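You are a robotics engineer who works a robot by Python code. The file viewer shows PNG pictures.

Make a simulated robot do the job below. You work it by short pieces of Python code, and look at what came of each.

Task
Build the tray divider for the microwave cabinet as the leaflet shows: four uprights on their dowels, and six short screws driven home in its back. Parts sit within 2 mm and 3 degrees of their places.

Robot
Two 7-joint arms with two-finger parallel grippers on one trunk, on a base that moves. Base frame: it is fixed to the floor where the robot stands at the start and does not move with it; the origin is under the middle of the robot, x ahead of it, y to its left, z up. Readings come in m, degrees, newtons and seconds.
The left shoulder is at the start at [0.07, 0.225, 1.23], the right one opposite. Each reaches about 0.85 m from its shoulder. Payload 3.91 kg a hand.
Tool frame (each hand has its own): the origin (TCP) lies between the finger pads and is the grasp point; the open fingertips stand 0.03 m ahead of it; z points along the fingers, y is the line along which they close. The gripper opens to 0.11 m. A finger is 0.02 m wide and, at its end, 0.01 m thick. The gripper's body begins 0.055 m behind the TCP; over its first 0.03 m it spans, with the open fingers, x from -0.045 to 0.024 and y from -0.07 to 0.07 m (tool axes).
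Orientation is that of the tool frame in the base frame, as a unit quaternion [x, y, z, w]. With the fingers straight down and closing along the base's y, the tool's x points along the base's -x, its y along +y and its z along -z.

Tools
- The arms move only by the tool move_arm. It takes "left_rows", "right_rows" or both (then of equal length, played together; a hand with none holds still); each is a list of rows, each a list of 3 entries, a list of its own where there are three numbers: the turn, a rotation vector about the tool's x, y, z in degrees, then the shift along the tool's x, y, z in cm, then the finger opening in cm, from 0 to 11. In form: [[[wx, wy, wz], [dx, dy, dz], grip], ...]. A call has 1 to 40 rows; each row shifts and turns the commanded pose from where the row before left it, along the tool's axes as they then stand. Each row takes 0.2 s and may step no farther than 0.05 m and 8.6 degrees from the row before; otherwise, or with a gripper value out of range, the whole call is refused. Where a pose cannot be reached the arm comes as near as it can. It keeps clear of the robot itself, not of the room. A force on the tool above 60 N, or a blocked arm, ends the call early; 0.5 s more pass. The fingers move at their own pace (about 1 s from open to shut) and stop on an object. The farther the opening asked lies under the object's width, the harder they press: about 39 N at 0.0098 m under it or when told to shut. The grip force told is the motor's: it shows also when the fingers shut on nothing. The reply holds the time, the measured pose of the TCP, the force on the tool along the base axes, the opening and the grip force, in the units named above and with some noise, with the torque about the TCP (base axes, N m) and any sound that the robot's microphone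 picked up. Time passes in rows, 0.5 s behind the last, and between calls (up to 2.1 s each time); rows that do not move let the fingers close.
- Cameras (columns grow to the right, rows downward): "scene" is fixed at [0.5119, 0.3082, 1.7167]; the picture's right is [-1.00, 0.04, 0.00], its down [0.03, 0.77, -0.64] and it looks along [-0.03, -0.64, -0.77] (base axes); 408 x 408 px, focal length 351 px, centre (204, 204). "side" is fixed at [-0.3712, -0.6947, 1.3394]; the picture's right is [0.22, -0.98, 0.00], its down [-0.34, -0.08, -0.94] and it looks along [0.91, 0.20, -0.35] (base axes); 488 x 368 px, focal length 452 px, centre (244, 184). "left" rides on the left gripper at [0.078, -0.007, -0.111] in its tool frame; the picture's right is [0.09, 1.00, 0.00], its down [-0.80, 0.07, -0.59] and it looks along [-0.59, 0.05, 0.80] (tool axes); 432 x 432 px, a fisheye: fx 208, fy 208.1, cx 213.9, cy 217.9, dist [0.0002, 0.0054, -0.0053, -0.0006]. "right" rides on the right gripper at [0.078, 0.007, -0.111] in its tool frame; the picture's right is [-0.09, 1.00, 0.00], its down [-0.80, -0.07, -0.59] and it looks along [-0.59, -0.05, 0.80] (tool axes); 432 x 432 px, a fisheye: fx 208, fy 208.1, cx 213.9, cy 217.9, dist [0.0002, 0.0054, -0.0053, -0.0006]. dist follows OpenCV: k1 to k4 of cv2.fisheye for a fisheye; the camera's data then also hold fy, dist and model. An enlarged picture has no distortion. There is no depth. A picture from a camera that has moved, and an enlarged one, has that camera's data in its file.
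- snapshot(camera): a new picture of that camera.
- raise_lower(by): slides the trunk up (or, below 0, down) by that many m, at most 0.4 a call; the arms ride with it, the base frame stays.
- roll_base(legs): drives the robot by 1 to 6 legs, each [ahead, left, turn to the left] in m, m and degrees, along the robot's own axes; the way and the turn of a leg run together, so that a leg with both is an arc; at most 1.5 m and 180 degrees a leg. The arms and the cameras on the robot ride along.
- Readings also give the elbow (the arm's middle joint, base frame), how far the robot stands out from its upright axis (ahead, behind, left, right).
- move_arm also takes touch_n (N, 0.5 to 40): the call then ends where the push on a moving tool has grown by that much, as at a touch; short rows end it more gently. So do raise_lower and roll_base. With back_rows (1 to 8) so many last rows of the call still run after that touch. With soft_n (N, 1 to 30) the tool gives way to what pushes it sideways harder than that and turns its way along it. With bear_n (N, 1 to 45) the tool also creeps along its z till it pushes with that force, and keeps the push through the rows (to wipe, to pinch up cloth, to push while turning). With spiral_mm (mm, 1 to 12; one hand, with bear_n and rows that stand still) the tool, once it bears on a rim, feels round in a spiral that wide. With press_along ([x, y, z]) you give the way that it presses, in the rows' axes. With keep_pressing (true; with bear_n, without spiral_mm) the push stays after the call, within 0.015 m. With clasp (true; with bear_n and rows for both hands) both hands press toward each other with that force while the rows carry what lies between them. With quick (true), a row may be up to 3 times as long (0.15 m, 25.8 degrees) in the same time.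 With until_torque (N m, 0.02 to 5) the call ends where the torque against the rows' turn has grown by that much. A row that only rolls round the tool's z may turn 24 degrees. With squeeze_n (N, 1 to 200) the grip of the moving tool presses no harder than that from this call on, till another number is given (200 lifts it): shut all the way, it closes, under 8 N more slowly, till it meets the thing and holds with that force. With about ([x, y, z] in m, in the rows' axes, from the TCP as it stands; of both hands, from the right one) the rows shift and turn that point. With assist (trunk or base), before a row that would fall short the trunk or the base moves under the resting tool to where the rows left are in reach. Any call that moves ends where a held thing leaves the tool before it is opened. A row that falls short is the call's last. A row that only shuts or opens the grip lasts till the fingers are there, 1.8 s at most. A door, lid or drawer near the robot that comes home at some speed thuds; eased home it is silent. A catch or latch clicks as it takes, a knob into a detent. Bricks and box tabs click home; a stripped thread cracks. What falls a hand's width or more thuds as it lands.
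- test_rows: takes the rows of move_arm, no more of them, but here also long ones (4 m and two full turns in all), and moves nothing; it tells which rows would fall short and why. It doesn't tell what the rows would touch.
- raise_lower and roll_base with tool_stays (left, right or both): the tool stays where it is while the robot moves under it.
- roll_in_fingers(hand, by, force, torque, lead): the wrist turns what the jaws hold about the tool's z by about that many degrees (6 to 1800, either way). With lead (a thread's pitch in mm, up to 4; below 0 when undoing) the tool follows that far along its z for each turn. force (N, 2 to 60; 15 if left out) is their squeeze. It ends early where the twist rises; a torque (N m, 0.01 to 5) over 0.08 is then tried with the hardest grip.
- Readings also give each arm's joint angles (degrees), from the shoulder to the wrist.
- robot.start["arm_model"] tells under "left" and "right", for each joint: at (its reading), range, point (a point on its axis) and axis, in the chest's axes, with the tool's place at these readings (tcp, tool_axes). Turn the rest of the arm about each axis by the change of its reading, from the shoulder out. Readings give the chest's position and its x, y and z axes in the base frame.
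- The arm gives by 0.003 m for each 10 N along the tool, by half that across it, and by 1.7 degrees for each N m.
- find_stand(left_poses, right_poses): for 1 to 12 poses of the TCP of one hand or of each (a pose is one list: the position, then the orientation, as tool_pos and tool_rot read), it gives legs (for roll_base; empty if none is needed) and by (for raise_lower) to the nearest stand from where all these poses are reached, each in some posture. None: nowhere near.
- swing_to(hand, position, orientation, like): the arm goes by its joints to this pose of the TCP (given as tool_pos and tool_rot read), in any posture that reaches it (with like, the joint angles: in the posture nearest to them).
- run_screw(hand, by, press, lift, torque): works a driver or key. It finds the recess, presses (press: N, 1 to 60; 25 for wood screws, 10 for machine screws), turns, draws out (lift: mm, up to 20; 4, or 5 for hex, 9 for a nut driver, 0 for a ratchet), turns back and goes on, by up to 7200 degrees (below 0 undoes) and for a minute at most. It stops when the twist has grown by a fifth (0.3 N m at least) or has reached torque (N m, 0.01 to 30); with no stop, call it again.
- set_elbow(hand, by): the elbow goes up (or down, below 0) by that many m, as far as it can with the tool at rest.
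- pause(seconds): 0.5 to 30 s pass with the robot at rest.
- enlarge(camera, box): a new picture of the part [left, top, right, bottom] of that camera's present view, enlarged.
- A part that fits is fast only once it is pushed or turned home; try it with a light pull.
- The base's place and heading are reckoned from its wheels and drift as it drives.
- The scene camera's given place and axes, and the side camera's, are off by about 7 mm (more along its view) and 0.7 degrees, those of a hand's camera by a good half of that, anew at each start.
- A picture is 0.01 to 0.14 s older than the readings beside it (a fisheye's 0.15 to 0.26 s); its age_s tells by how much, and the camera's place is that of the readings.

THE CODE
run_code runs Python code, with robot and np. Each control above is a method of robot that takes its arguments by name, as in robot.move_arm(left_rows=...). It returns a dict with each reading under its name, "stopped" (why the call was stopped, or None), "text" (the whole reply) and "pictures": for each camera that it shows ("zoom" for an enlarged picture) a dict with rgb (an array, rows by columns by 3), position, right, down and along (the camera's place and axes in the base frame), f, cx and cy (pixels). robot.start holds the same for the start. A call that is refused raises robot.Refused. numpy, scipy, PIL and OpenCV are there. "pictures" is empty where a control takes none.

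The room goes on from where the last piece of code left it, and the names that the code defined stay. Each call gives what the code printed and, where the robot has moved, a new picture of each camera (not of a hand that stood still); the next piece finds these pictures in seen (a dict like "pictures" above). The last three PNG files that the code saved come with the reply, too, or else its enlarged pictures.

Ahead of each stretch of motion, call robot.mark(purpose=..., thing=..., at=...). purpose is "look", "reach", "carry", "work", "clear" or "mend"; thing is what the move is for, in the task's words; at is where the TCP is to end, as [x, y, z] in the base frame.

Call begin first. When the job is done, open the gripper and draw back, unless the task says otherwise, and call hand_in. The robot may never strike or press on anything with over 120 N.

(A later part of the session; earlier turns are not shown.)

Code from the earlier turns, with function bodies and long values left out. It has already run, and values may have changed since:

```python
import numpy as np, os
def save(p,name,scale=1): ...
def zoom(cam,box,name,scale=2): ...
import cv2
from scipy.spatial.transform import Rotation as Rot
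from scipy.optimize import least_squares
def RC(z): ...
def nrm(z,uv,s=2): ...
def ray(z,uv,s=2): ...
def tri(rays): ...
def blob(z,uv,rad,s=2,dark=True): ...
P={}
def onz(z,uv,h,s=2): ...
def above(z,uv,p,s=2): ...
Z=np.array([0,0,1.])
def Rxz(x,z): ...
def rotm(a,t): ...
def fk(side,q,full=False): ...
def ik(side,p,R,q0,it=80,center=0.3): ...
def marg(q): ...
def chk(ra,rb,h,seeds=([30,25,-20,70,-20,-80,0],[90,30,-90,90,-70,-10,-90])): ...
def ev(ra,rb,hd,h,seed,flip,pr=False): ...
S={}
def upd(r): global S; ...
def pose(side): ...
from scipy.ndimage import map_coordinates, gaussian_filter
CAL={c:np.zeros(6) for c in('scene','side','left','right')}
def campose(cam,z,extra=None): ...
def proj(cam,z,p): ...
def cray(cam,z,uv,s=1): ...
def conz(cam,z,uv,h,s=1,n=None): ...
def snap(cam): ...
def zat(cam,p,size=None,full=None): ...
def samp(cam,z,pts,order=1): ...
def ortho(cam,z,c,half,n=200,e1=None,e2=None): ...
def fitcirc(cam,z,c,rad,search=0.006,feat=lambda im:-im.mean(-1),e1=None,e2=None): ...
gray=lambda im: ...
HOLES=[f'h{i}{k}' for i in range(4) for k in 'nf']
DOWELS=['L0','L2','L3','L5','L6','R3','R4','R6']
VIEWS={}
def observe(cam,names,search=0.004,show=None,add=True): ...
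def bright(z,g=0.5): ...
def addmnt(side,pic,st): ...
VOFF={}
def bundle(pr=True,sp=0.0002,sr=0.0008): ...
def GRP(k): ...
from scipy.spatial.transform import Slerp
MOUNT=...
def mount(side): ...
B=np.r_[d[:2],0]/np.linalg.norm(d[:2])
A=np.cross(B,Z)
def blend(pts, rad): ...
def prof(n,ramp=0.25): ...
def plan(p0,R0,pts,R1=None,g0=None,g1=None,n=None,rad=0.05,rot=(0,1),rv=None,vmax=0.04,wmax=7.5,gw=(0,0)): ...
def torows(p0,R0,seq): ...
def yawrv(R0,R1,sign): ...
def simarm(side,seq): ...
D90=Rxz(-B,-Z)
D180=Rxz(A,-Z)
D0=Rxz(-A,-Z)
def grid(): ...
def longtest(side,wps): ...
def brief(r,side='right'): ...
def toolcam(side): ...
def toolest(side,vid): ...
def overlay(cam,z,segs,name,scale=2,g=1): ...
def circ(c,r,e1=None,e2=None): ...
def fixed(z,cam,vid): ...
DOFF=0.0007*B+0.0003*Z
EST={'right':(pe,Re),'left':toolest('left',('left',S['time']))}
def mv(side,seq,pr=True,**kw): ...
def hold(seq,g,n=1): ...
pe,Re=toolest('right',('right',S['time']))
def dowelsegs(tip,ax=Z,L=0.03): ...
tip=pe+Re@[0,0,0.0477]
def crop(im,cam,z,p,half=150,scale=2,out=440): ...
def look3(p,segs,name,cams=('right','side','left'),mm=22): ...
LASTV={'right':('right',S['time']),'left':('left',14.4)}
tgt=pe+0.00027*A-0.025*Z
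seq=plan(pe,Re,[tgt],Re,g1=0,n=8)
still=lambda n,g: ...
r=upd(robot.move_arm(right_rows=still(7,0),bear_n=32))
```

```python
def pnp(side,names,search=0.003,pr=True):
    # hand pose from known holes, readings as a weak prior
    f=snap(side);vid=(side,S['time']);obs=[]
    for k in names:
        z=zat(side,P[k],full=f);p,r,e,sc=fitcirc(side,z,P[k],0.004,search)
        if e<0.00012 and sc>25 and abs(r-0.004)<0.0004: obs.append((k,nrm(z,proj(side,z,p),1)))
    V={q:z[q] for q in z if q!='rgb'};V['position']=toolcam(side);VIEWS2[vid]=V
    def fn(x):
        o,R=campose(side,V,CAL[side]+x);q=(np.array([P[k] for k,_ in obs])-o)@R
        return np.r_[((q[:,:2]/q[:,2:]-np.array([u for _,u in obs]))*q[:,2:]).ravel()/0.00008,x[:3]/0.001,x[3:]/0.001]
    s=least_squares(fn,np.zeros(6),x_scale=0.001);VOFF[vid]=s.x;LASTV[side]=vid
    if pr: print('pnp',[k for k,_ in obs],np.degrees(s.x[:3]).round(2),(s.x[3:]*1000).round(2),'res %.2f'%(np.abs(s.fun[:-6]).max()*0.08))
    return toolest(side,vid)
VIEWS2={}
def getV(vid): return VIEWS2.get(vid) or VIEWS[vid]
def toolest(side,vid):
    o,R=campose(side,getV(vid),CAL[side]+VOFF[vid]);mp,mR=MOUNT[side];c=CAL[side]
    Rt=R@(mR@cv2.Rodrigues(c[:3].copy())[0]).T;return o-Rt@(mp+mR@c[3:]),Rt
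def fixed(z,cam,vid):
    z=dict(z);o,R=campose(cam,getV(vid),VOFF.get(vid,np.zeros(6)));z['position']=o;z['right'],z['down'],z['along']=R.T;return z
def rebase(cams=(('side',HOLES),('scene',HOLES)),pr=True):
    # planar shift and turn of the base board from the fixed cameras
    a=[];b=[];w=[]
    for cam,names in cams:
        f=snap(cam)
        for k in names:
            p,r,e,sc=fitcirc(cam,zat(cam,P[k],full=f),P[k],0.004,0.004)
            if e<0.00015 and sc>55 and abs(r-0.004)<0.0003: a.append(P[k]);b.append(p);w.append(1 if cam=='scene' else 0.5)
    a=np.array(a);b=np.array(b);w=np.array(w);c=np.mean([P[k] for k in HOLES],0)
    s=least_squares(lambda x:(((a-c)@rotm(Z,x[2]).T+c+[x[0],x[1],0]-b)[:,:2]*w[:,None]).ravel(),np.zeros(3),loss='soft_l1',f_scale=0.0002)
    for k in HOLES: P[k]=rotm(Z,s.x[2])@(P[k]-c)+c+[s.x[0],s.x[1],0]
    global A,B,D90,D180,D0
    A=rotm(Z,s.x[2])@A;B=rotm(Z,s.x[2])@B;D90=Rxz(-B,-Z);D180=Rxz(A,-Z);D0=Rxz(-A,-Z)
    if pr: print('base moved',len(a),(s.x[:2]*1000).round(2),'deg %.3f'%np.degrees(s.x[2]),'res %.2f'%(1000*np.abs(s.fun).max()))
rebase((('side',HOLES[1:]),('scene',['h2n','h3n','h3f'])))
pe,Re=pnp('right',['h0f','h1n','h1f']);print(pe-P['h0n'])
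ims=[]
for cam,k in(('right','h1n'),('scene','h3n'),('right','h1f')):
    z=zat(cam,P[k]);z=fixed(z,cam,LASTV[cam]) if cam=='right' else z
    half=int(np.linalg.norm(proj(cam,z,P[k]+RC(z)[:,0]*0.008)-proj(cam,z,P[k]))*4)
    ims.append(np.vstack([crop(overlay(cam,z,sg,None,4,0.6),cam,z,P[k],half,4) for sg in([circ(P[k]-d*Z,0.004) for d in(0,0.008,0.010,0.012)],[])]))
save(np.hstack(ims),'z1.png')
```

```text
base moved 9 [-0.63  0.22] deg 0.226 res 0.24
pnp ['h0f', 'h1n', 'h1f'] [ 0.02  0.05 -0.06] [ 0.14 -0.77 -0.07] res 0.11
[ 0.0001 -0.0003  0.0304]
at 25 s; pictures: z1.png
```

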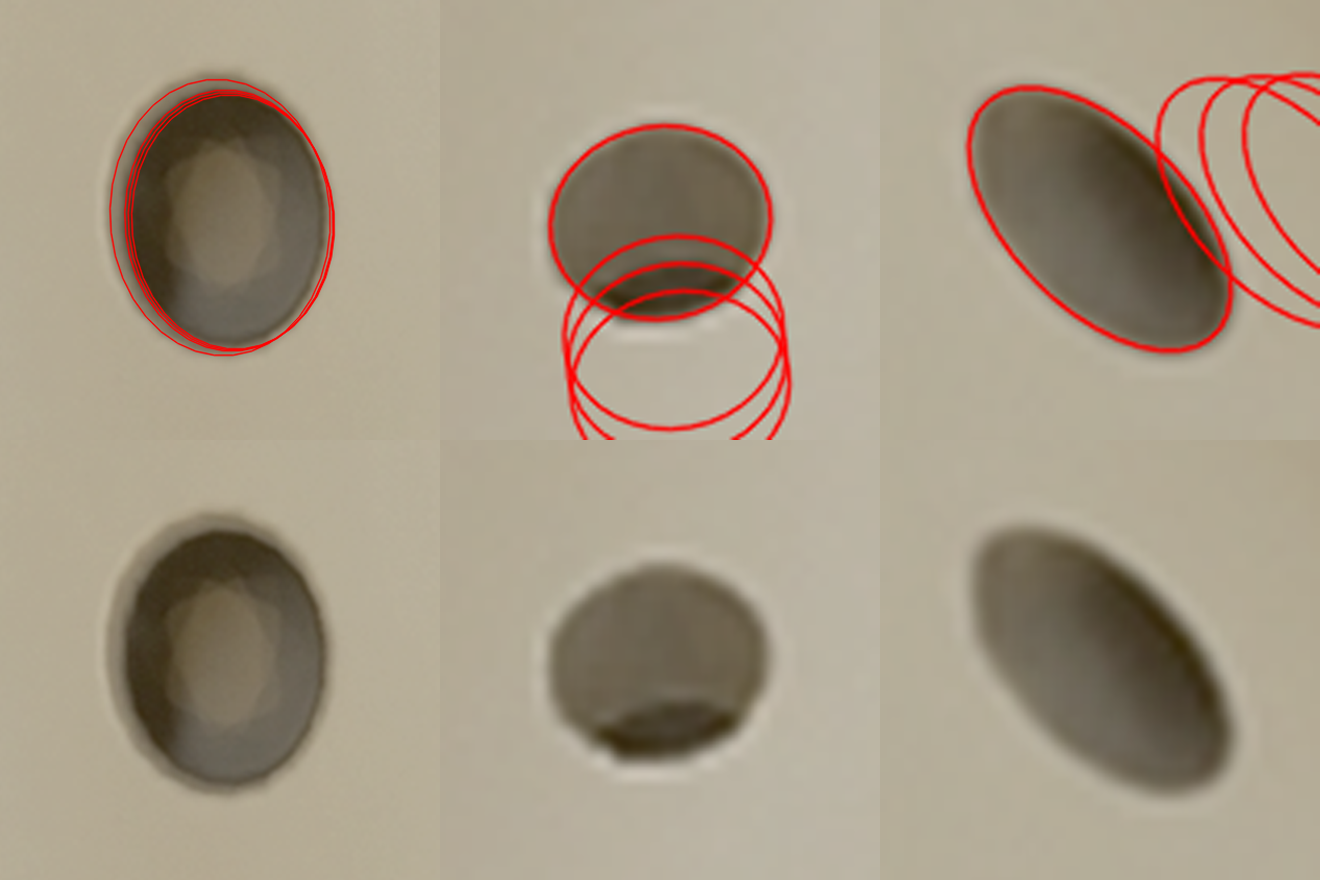

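```python
for k in DOWELS: P[k]=P[k]*0
grid()
for k in DOWELS: P[k]=P[k]+DOFF
def blockview(name,cams=('scene','side')):
    ims=[]
    for cam in cams:
        z=zat(cam,(P['L3']+P['R3'])/2-0.01*Z,size=76 if cam=='scene' else 88)
        ims.append(overlay(cam,z,[circ(P[k],0.003) for k in DOWELS]+[circ(P[k]-0.0142*Z,0.0045) for k in ['L0']],None,3 if cam=='scene' else 2))
    save(ims[0][300:950],name);save(ims[1],'z2.png')
blockview('z1.png')
```

```text
at 25 s; pictures: z1.png, z2.png
```

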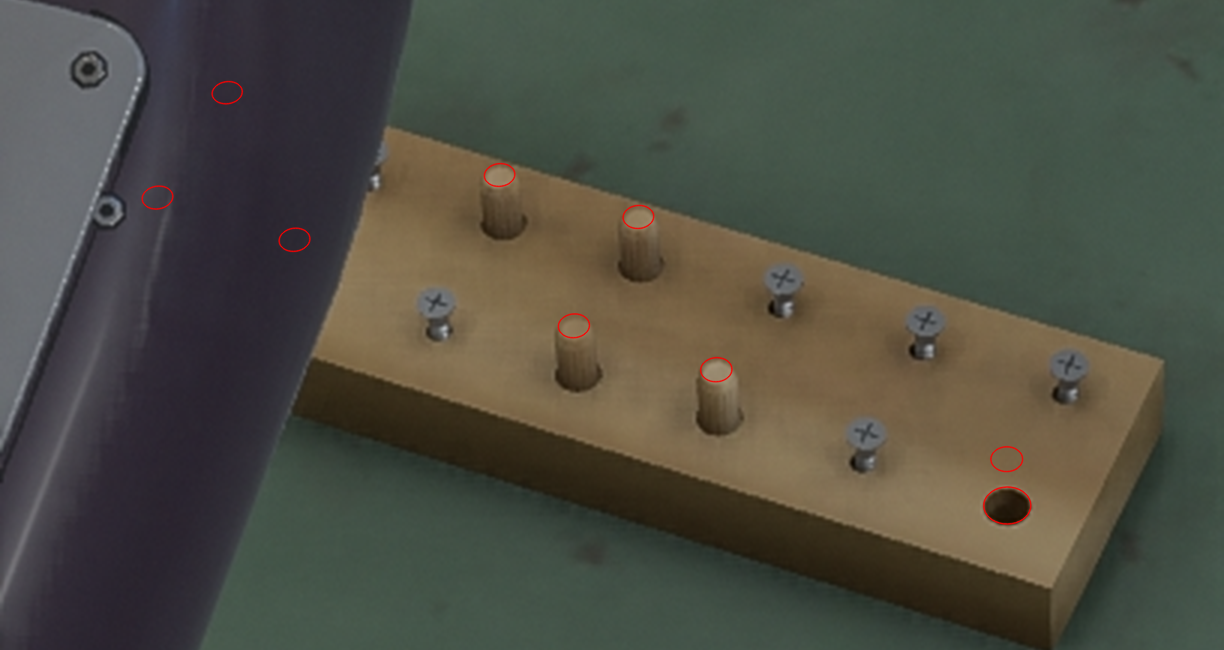

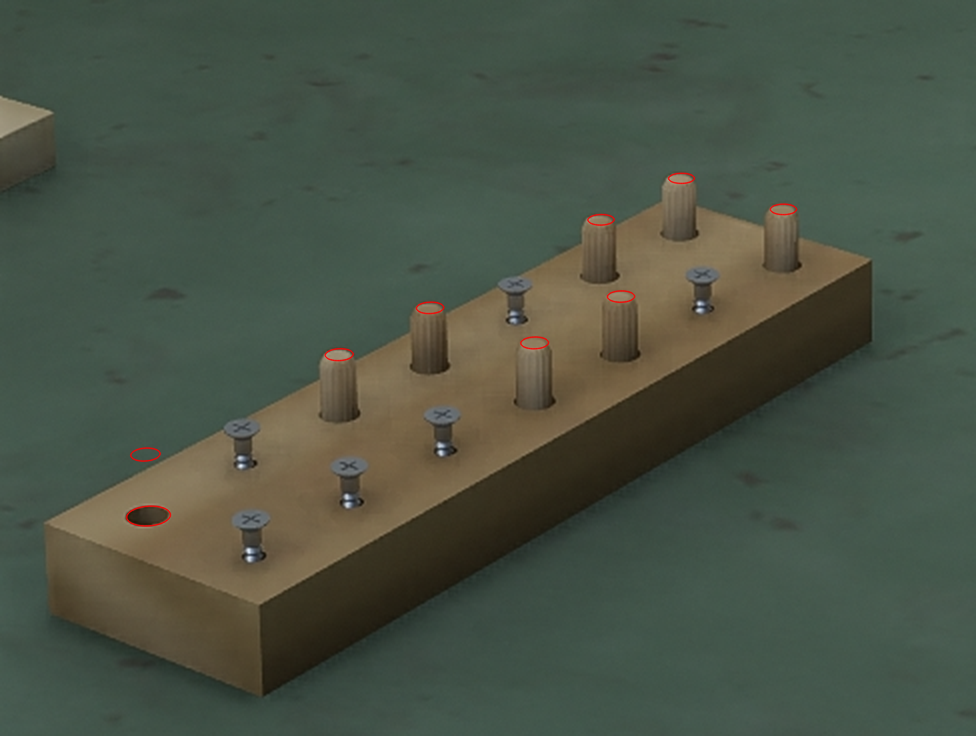

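```python
EST['right']=(pe,Re)
robot.mark(purpose='clear',thing='first dowel',at=(P['h0n']+0.07*Z).tolist())
seq=[(pe,Re,2.0)]+plan(pe,Re,[pe+0.04*Z],Re,g1=2.0,vmax=0.02)
r=mv('right',seq)
rebase((('side',HOLES[1:]),('scene',['h2n','h3n','h3f'])))
EST['right']=pnp('right',['h0f','h1n','h1f']);print(EST['right'][0]-P['h0n'])
def dowelup(k): return [circ(P[k],0.004),circ(P[k]+0.02*Z,0.003),circ(P[k]+0.018*Z,0.004)]
look3(P['h0n']+0.01*Z,dowelup('h0n'),'z1.png',('right','side'),mm=16)
```

```text
t 26.7 stop None right [0.6559, 0.0468, 0.9226] F [-0.4, 0.1, 0.1] M [-0.01, 0.05, -0.03] w 0.0201 0.1 q [67.7, -5.1, -107.7, 71.3, -68.0, -16.3, 88.1]
   > right joints allow a turn about the tool's z of: [100.0, -150.0]
   off mm [  0.1   1.2 -12.1] deg [ 0.01 -0.04 -0.04]
base moved 10 [1.04 0.41] deg -0.379 res 0.12
pnp ['h0f', 'h1n', 'h1f'] [-0.01  0.04 -0.03] [ 0.08 -1.15  1.19] res 0.06
[-0.0021 -0.0006  0.0564]
at 27 s; pictures: scene, right, side, z1.png
```

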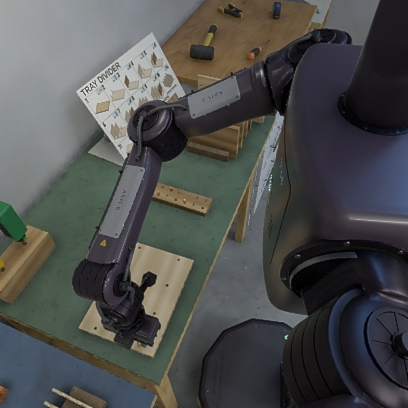

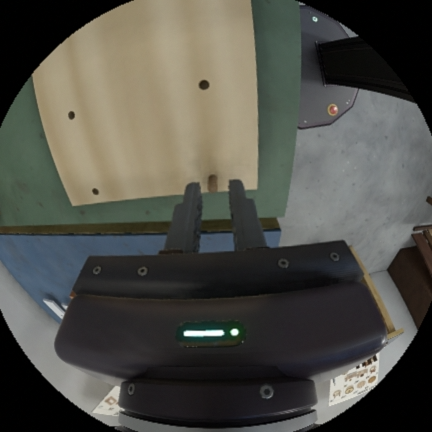

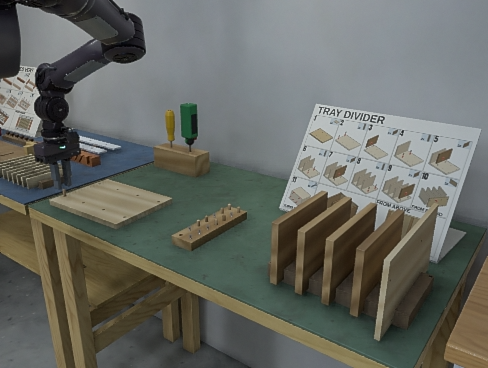

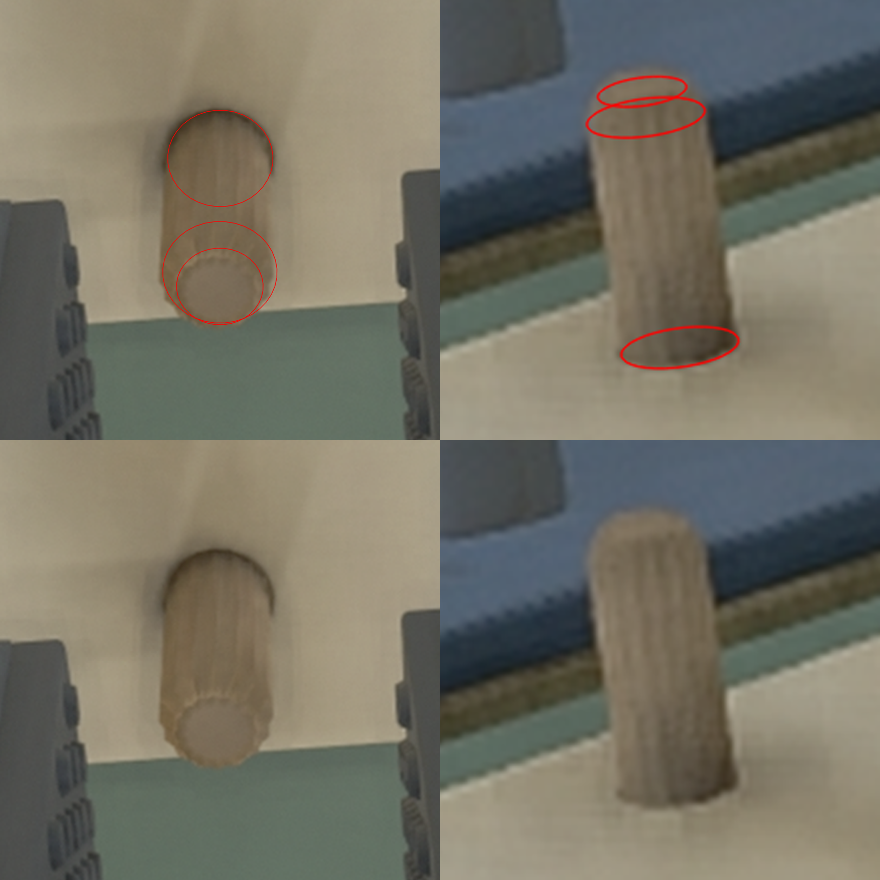

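```python
def fetch_dowel(k,zc=0.945):
    p0,R0=EST['right'];tgt=P[k]+0.018*Z
    robot.mark(purpose='reach',thing='dowel',at=tgt.tolist())
    zc=max(zc,p0[2])
    pts=([np.r_[p0[:2],zc]] if zc-p0[2]>0.005 else [])+[np.r_[tgt[:2],zc],tgt]
    seq=plan(p0,R0,pts,D90,g1=2.0,rad=([0.02] if len(pts)==3 else [])+[0.02],rot=(0,0.85))
    # ease the last part
    return seq
def ease(seq,p0,maxlast=0.012,zone=0.035):
    # subdivide the rows near the end so that the arm tracks the final straight closely
    out=[];end=seq[-1][0];pp=p0;Rp=seq[0][1]
    for p,R,g in seq:
        d=np.linalg.norm(p-end);lim=maxlast+max(0,d-zone)*0.5;n=int(np.ceil(np.linalg.norm(p-pp)/lim-1e-6)) or 1
        rv=Rot.from_matrix(R@Rp.T).as_rotvec()
        out+=[(pp+(p-pp)*(i+1)/n,Rot.from_rotvec(rv*(i+1)/n).as_matrix()@Rp,g) for i in range(n)];pp=p;Rp=R
    return out
def vplan(p0,R0,pts,R1,g,rad=0.025,rot=(0,0.85),v0=0.008,v1=0.004,vmax=0.042,acc=0.011,slow0=(0,1),slow1=(0,1),wmax=7.8,rv=None,g0=None,gat=0):
    # rows along a rounded path, with limited acceleration and slow zones (length, step) at both ends
    out,s=blend([p0]+list(pts),rad);L=s[-1]
    if rv is None: rv=Rot.from_matrix(R1@R0.T).as_rotvec()
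    ang=np.degrees(np.linalg.norm(rv));ss=np.linspace(0,L,600);u=np.clip((ss/L-rot[0])/(rot[1]-rot[0]),0,1);w=0.6*u+0.4*u*u*(3-2*u)
    pp=np.stack([np.interp(ss,s,out[:,k]) for k in range(3)],1);ds=ss[1]
    tg=gaussian_filter(np.gradient(pp,ds,axis=0),(3,0),mode='nearest');kap=np.linalg.norm(np.gradient(tg,ds,axis=0),axis=1)
    v=np.minimum(vmax,np.sqrt(acc*1.3/(kap+1e-6)));v=np.minimum(v,wmax/(np.gradient(w,ds)*ang+1e-6))
    v[ss<slow0[0]]=np.minimum(v[ss<slow0[0]],slow0[1]);v[ss>L-slow1[0]]=np.minimum(v[ss>L-slow1[0]],slow1[1]);v[0]=min(v[0],v0);v[-1]=min(v[-1],v1)
    for i in range(1,600): v[i]=min(v[i],np.sqrt(v[i-1]**2+2*acc*ds))
    for i in range(598,-1,-1): v[i]=min(v[i],np.sqrt(v[i+1]**2+2*acc*ds))
    T=np.r_[0,np.cumsum(ds/(0.5*(v[1:]+v[:-1])))];n=int(np.ceil(T[-1]));si=np.interp(np.arange(1,n+1)/n*T[-1],T,ss)
    return [(np.array([np.interp(x,ss,pp[:,k]) for k in range(3)]),Rot.from_rotvec(rv*np.interp(x,ss,w)).as_matrix()@R0,(g if g0 is None or x>=gat else g0)) for x in si]
def get_dowel(k,pts=None):
    p0,R0=EST['right'];tgt=P[k]+0.018*Z
    robot.mark(purpose='reach',thing='dowel',at=tgt.tolist())
    pts=(pts or [p0+(tgt-p0)*[0.15,0.15,0]+0.025*Z])+[tgt+0.05*Z,tgt]
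    seq=hold(vplan(p0,R0,pts,D90,2.0,rad=0.03,slow1=(0.025,0.01)),0)
    return mv('right',seq)
def carry_dowel(h):
    p0,R0=EST['right'];tgt=P[h]+0.057*Z
    robot.mark(purpose='carry',thing='dowel',at=(P[h]+0.038*Z).tolist())
    return mv('right',vplan(p0,R0,[p0+0.05*Z,tgt+0.02*Z,tgt],D90,0,rad=[0.027,0.02],slow0=(0.015,0.012)))
r=get_dowel('L2')
zg=zoom('right',[176,140,248,212],'z1.png')
assert 0.004<S['right_grip_width']<0.009
r=carry_dowel('h0f')
pe,Re=EST['right']=pnp('right',['h0f','h1n','h1f']);tip=pe+Re@[0,0,0.048]
print('tip-hole A,B,Z mm',np.round(np.array([A,B,Z])@(tip-P['h0f'])*1000,2))
look3(tip,dowelsegs(tip)+[circ(P['h0f'],0.004)],'z2.png',('right','side'),mm=16)
```

```text
t 31.8 stop None right [0.5526, -0.3801, 0.9045] F [-0.5, -0.3, -0.1] M [-0.01, -0.01, 0.0] w 0.0063 38.8 q [73.3, 67.7, -119.9, 101.9, -46.0, -14.6, 41.8]
   > right joints allow a turn about the tool's z of: [130.0, -220.0]
   off mm [ 1.8 -0.7  1.5] deg [ 0.25  0.03 -0.01]
t 36.3 stop None right [0.7685, 0.0025, 0.9241] F [-0.3, 0.7, 0.7] M [-0.02, -0.01, 0.0] w 0.0063 38.5 q [69.9, -10.6, -108.7, 43.8, -65.3, -3.8, 68.3]
   > right joints allow a turn about the tool's z of: [160.0, -270.0]
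   off mm [-0.6  0.4  2.8] deg [ 0.1  -0.35  0.5 ]
pnp ['h0f', 'h1n', 'h1f'] [-0.   -0.07  0.08] [ 0.1  -0.03  0.24] res 0.10
tip-hole A,B,Z mm [-0.13 -0.17 11.53]
at 36 s; pictures: scene, right, side, z1.png, z2.png
```

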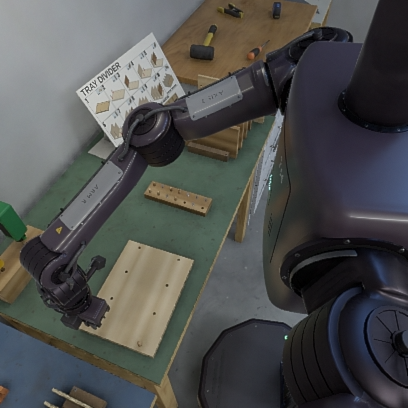

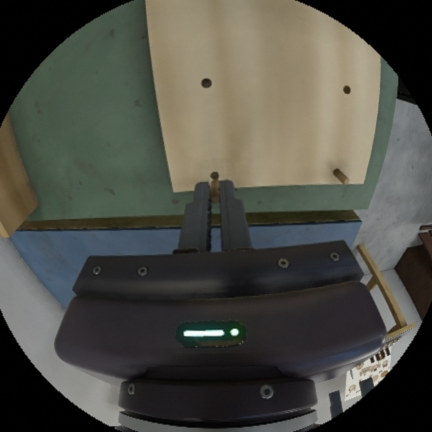

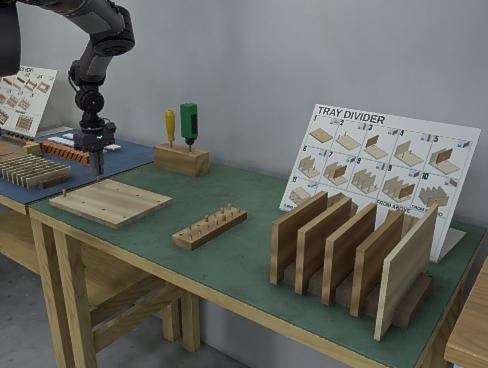

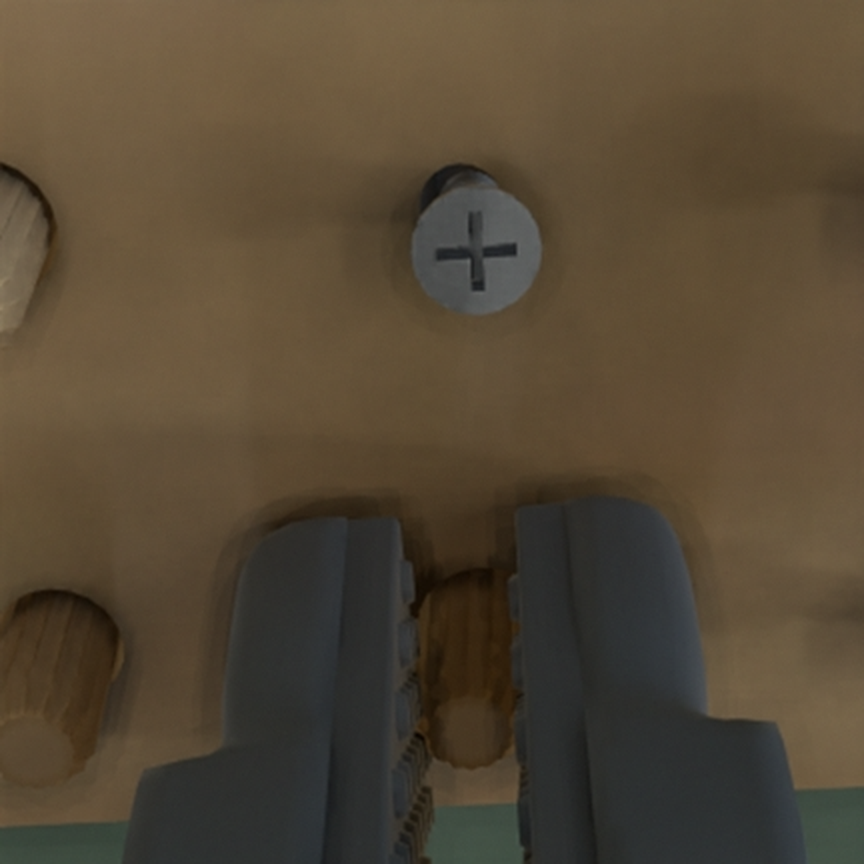

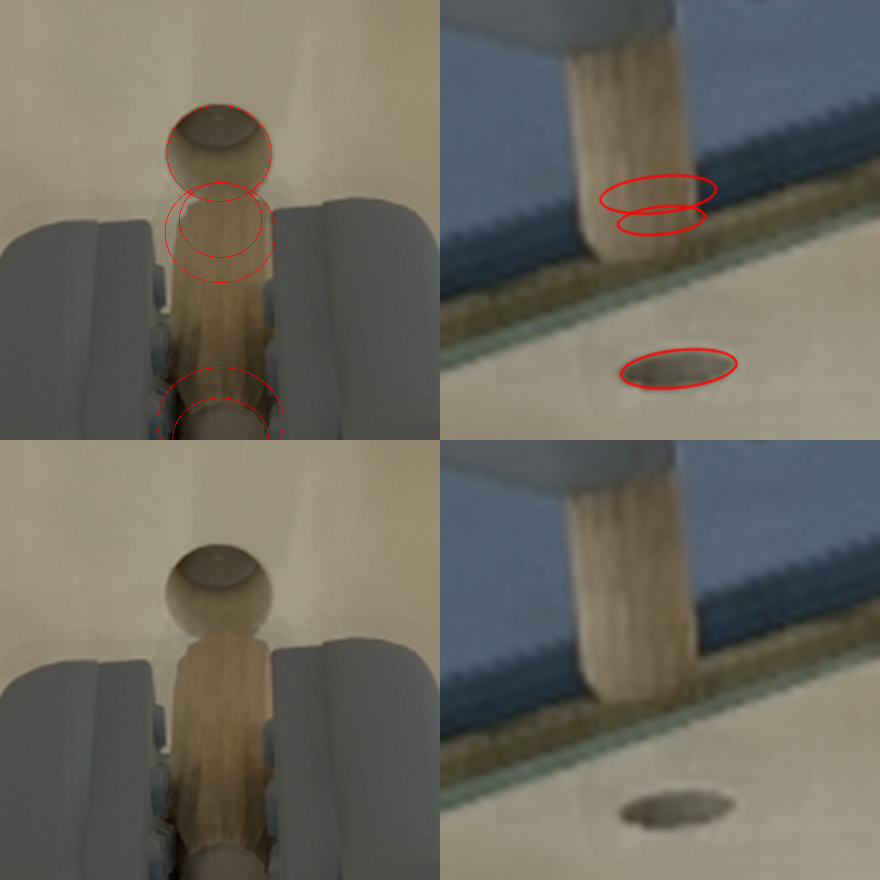

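```python
f=snap('right');print(f['age_s'],f['position'])
pe,Re=pnp('right',['h0f','h1n','h1f']);print(pe, S['right_tool_pos'])
def showtip(h,dx=0,dy=0,dz=0,name='z1.png',cams=('right','side')):
    tip=pe+Re@np.array([dx,dy,48+dz])/1000
    print('tip-hole A,B,Z mm',np.round(np.array([A,B,Z])@(tip-P[h])*1000,2))
    look3(tip,dowelsegs(tip)+[circ(P[h],0.004)],name,cams,mm=16);return tip
tip=showtip('h0f',-1.85,0,2.0)
```

```text
0.199 [ 0.7336 -0.0691  1.0351]
pnp ['h0f', 'h1n', 'h1f'] [-0.   -0.07  0.08] [ 0.1  -0.03  0.24] res 0.10
[0.7687 0.002  0.9239] [0.7685, 0.0025, 0.9241]
tip-hole A,B,Z mm [-0.12  1.69  9.53]
at 36 s; pictures: z1.png
```

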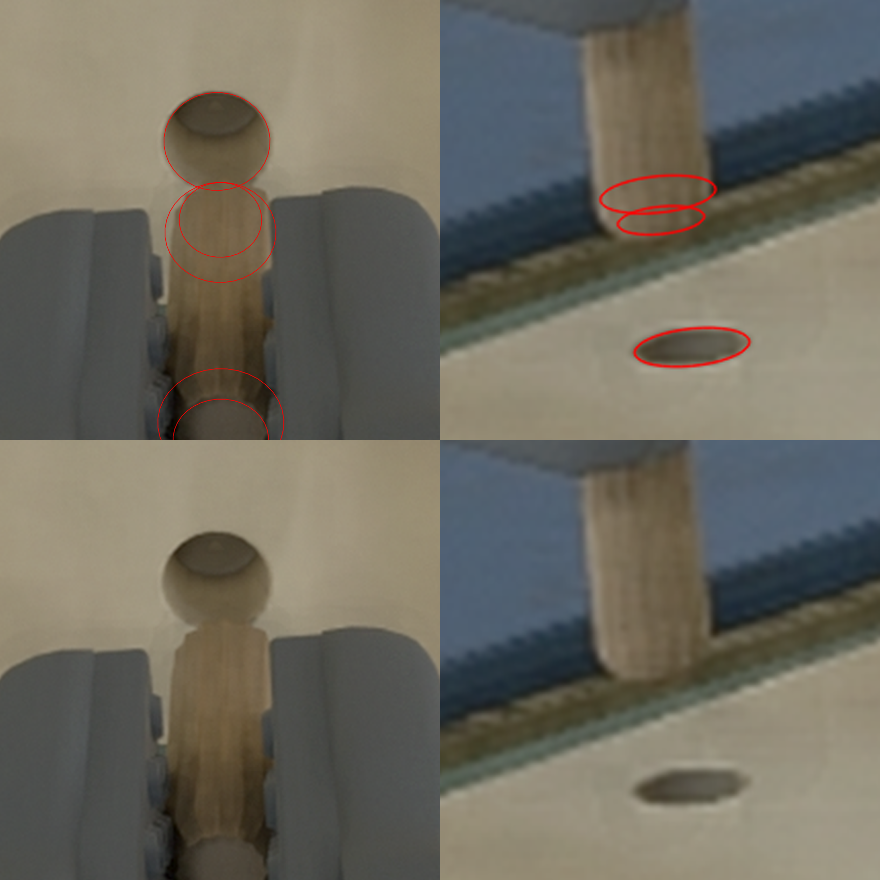

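```python
def insert_dowel(h,off,F=22):
    p0,R0=EST['right'];dA,dB,dZ=np.array(off)/1000
    robot.mark(purpose='work',thing='dowel into the base',at=(P[h]+0.038*Z).tolist())
    lat=-dA*A-dB*B;seq=[(p0+lat*0.7-Z*dZ*0.25,R0,0),(p0+lat-Z*dZ*0.6,R0,0)];z=dZ*0.6
    while z<dZ+0.0098+0.012:
        z+=0.004 if z<dZ+0.004 else 0.0028;seq.append((p0+lat-Z*z,R0,0))
    r=mv('right',seq,touch_n=F);print('went in by mm',round((p0[2]-S['right_tool_pos'][2]-dZ)*1000,1));return r
EST['right']=(pe,Re)
r=insert_dowel('h0f',(-0.15,1.9,9.3))
z=zoom('right',[176,140,248,212],'z1.png');look3(P['h0f']+0.005*Z,[circ(P['h0f'],0.004)],'z2.png',('side',))
```

```text
t 38.8 stop None right [0.768, 0.001, 0.8972] F [-1.4, -1.1, 17.7] M [0.03, 0.09, 0.01] w 0.0064 39.4 q [66.3, -14.2, -111.0, 35.1, -62.5, -2.0, 64.3]
   > right joints allow a turn about the tool's z of: [170.0, -260.0]
   off mm [-0.1  0.8  6.5] deg [ 0.06 -0.02  0.2 ]
went in by mm 17.4
at 39 s; pictures: scene, right, side, z1.png, z2.png
```

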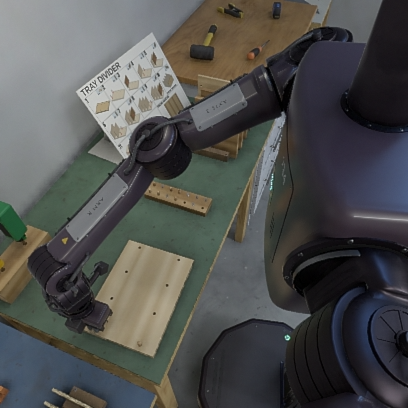

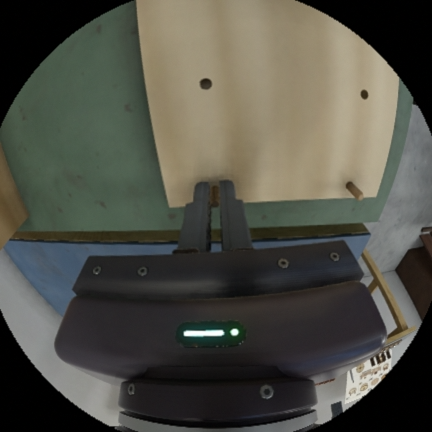

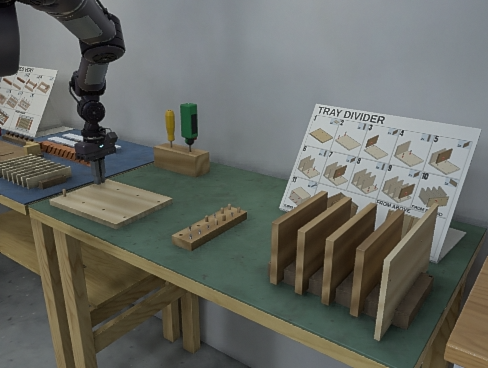

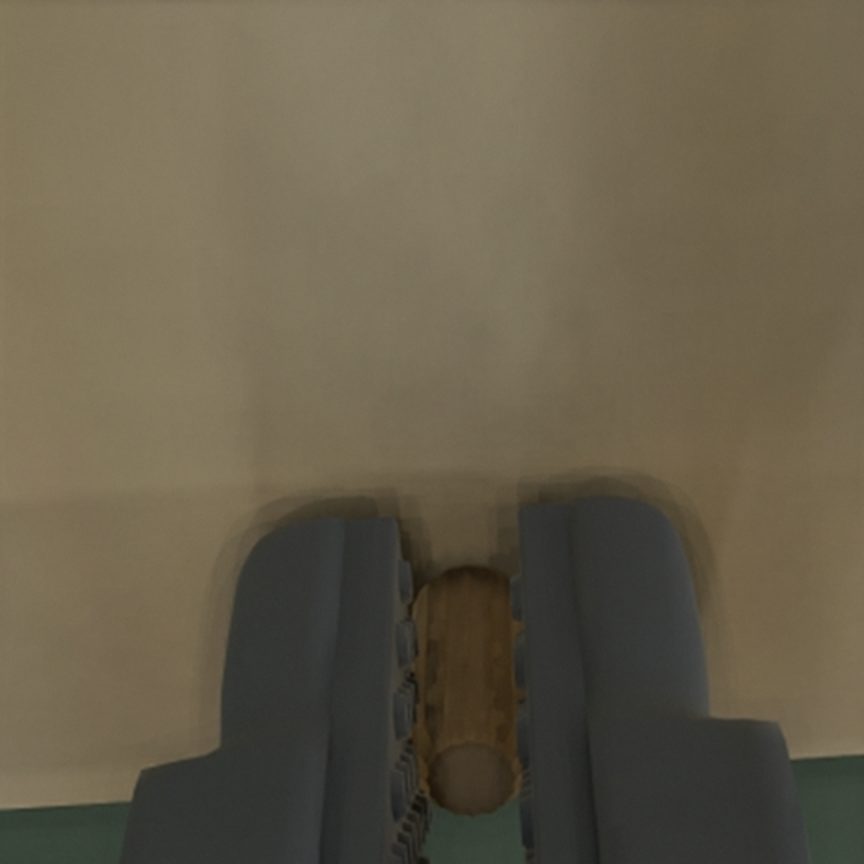

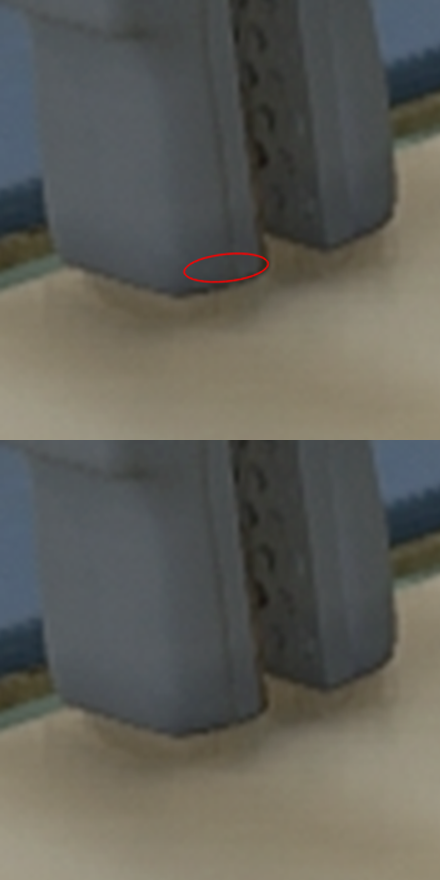

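```python
def mv(side,seq,pr=True,**kw):
    p0,R0=EST[side];rows=torows(p0,R0,seq)
    r=upd(robot.move_arm(**{side+'_rows':rows},**kw))
    pm,Rm_=pose(side);F=np.array(r[side+'_wrist_force'])
    if r['stopped'] is None and not any(k in kw for k in('bear_n','soft_n')):
        EST[side]=(0.65*seq[-1][0]+0.35*pm,Slerp([0,1],Rot.from_matrix([seq[-1][1],Rm_]))(0.35).as_matrix()) if np.linalg.norm(F)<3.5 else (seq[-1][0],seq[-1][1])
    elif 'bear_n' in kw: EST[side]=(pm-Z*0.00037*F[2],Rm_)
    else: EST[side]=(pm,Rm_)
    if pr:
        print('t',r['time'],'|',(r['stopped'] or '')[:60],'|',r[side+'_tool_pos'],'F',r[side+'_wrist_force'],'M',r[side+'_moment'],'w',r[side+'_grip_width'],r[side+'_finger_force'],'q',np.round(r[side+'_joint angles']).astype(int),'off',np.round((pm-seq[-1][0])*1000,1),np.degrees(Rot.from_matrix(Rm_@seq[-1][1].T).as_rotvec()).round(2))
        for l in r['text'].split('\n'):
            if l and not l.startswith(('time','left_','right_','trunk','robot x','stands','chest','left joints','right joints','stopped in')): print('   >',l)
    return r
p0,R0=pose('right');p0=np.array([0.7681,0.0004,0.8907]);EST['right']=(p0,R0)
top=P['h0f']+0.020*Z
robot.mark(purpose='work',thing='second dowel, pressed home from above',at=(top+0.03*Z).tolist())
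seq=[(p0+0.0065*Z,R0,0),(p0+0.0065*Z,R0,1.6)]+vplan(p0+0.0065*Z,R0,[top+0.035*Z],D90,1.6,rot=(0,1))
seq=hold(seq,1.6)
r=mv('right',seq)
rebase((('side',HOLES[2:]),('scene',['h1n','h2n','h3n','h3f'])))
def topzoom(h,cam='side'):
    z=zat(cam,P[h]+0.01*Z);e1=RC(z)[:,0]
    return ortho(cam,z,P[h]+0.012*Z,0.016,320,e1,-Z)
tz0=topzoom('h0f');tzn=topzoom('h0n')
def ruled(im):
    im=im.copy()
    for zz in(0,20): y=int(round(160-(zz-12)*10));im[y,:100]=(255,0,0);im[y,220:]=(255,0,0)
    return im
save(np.hstack([ruled(tzn),ruled(tz0)]),'z1.png',2)
```

```text
t 40.5 |  | [0.77, 0.0045, 0.9194] F [0.4, -0.4, -0.1] M [0.02, 0.0, 0.03] w 0.0163 0.1 q [  69  -12 -108   40  -66   -3   67] off [0.9 2.4 0.1] [-0.    0.41 -0.42]
base moved 10 [-0.39 -0.32] deg 0.007 res 0.16
at 41 s; pictures: scene, right, side, z1.png
```

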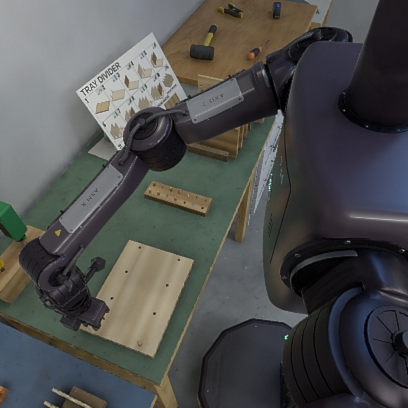

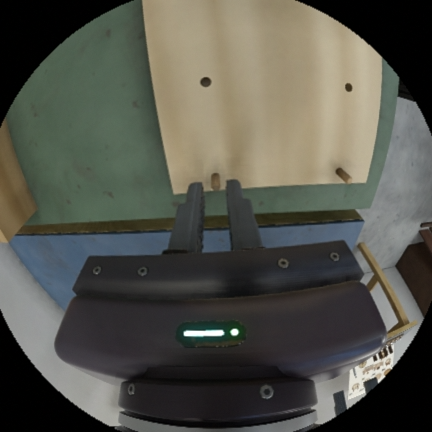

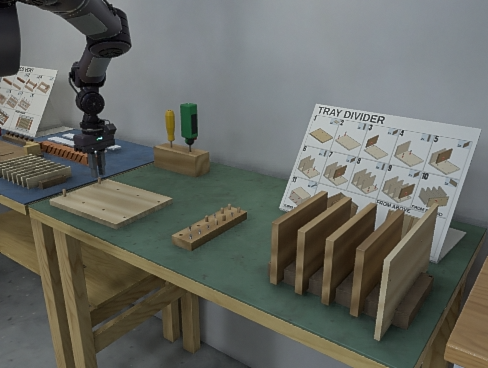

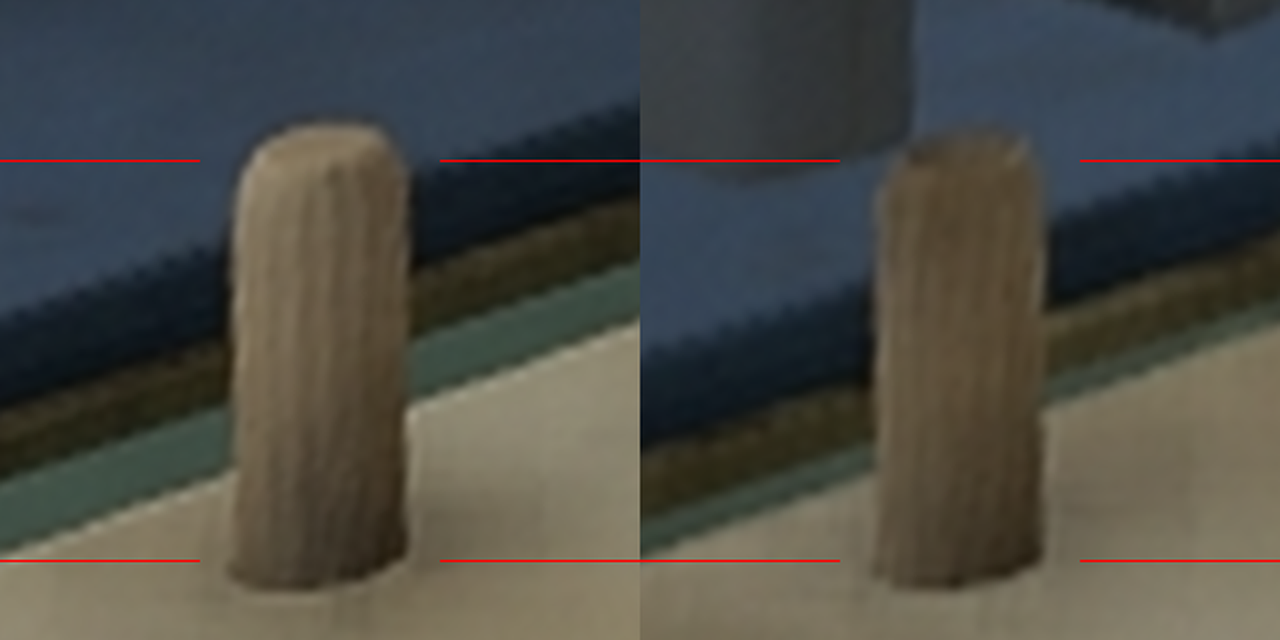

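```python
p0,R0=EST['right']=pnp('right',['h1n','h1f'])
t0=np.r_[P['h0f'][:2],p0[2]-0.001]
seq=[(p0,R0,0),(t0,D90,0)]+[(t0-Z*0.003*i,D90,0) for i in range(1,7)]+[(t0-Z*0.018,D90,0)]*2
r=mv('right',seq)
tz1=topzoom('h0f');save(np.hstack([ruled(tz0),ruled(tz1)]),'z1.png',2)
```

```text
pnp ['h1n', 'h1f'] [ 0.01 -0.04  0.03] [-0.94 -1.58 -0.65] res 0.04
t 43.1 |  | [0.7678, 0.001, 0.9147] F [-7.4, -3.4, 39.0] M [-0.13, 0.17, 0.04] w 0.0 28.3 q [  68  -14 -109   37  -65   -3   65] off [-0.9 -0.8 14.5] [-0.25 -0.03  0.24]
at 43 s; pictures: scene, right, side, z1.png
```

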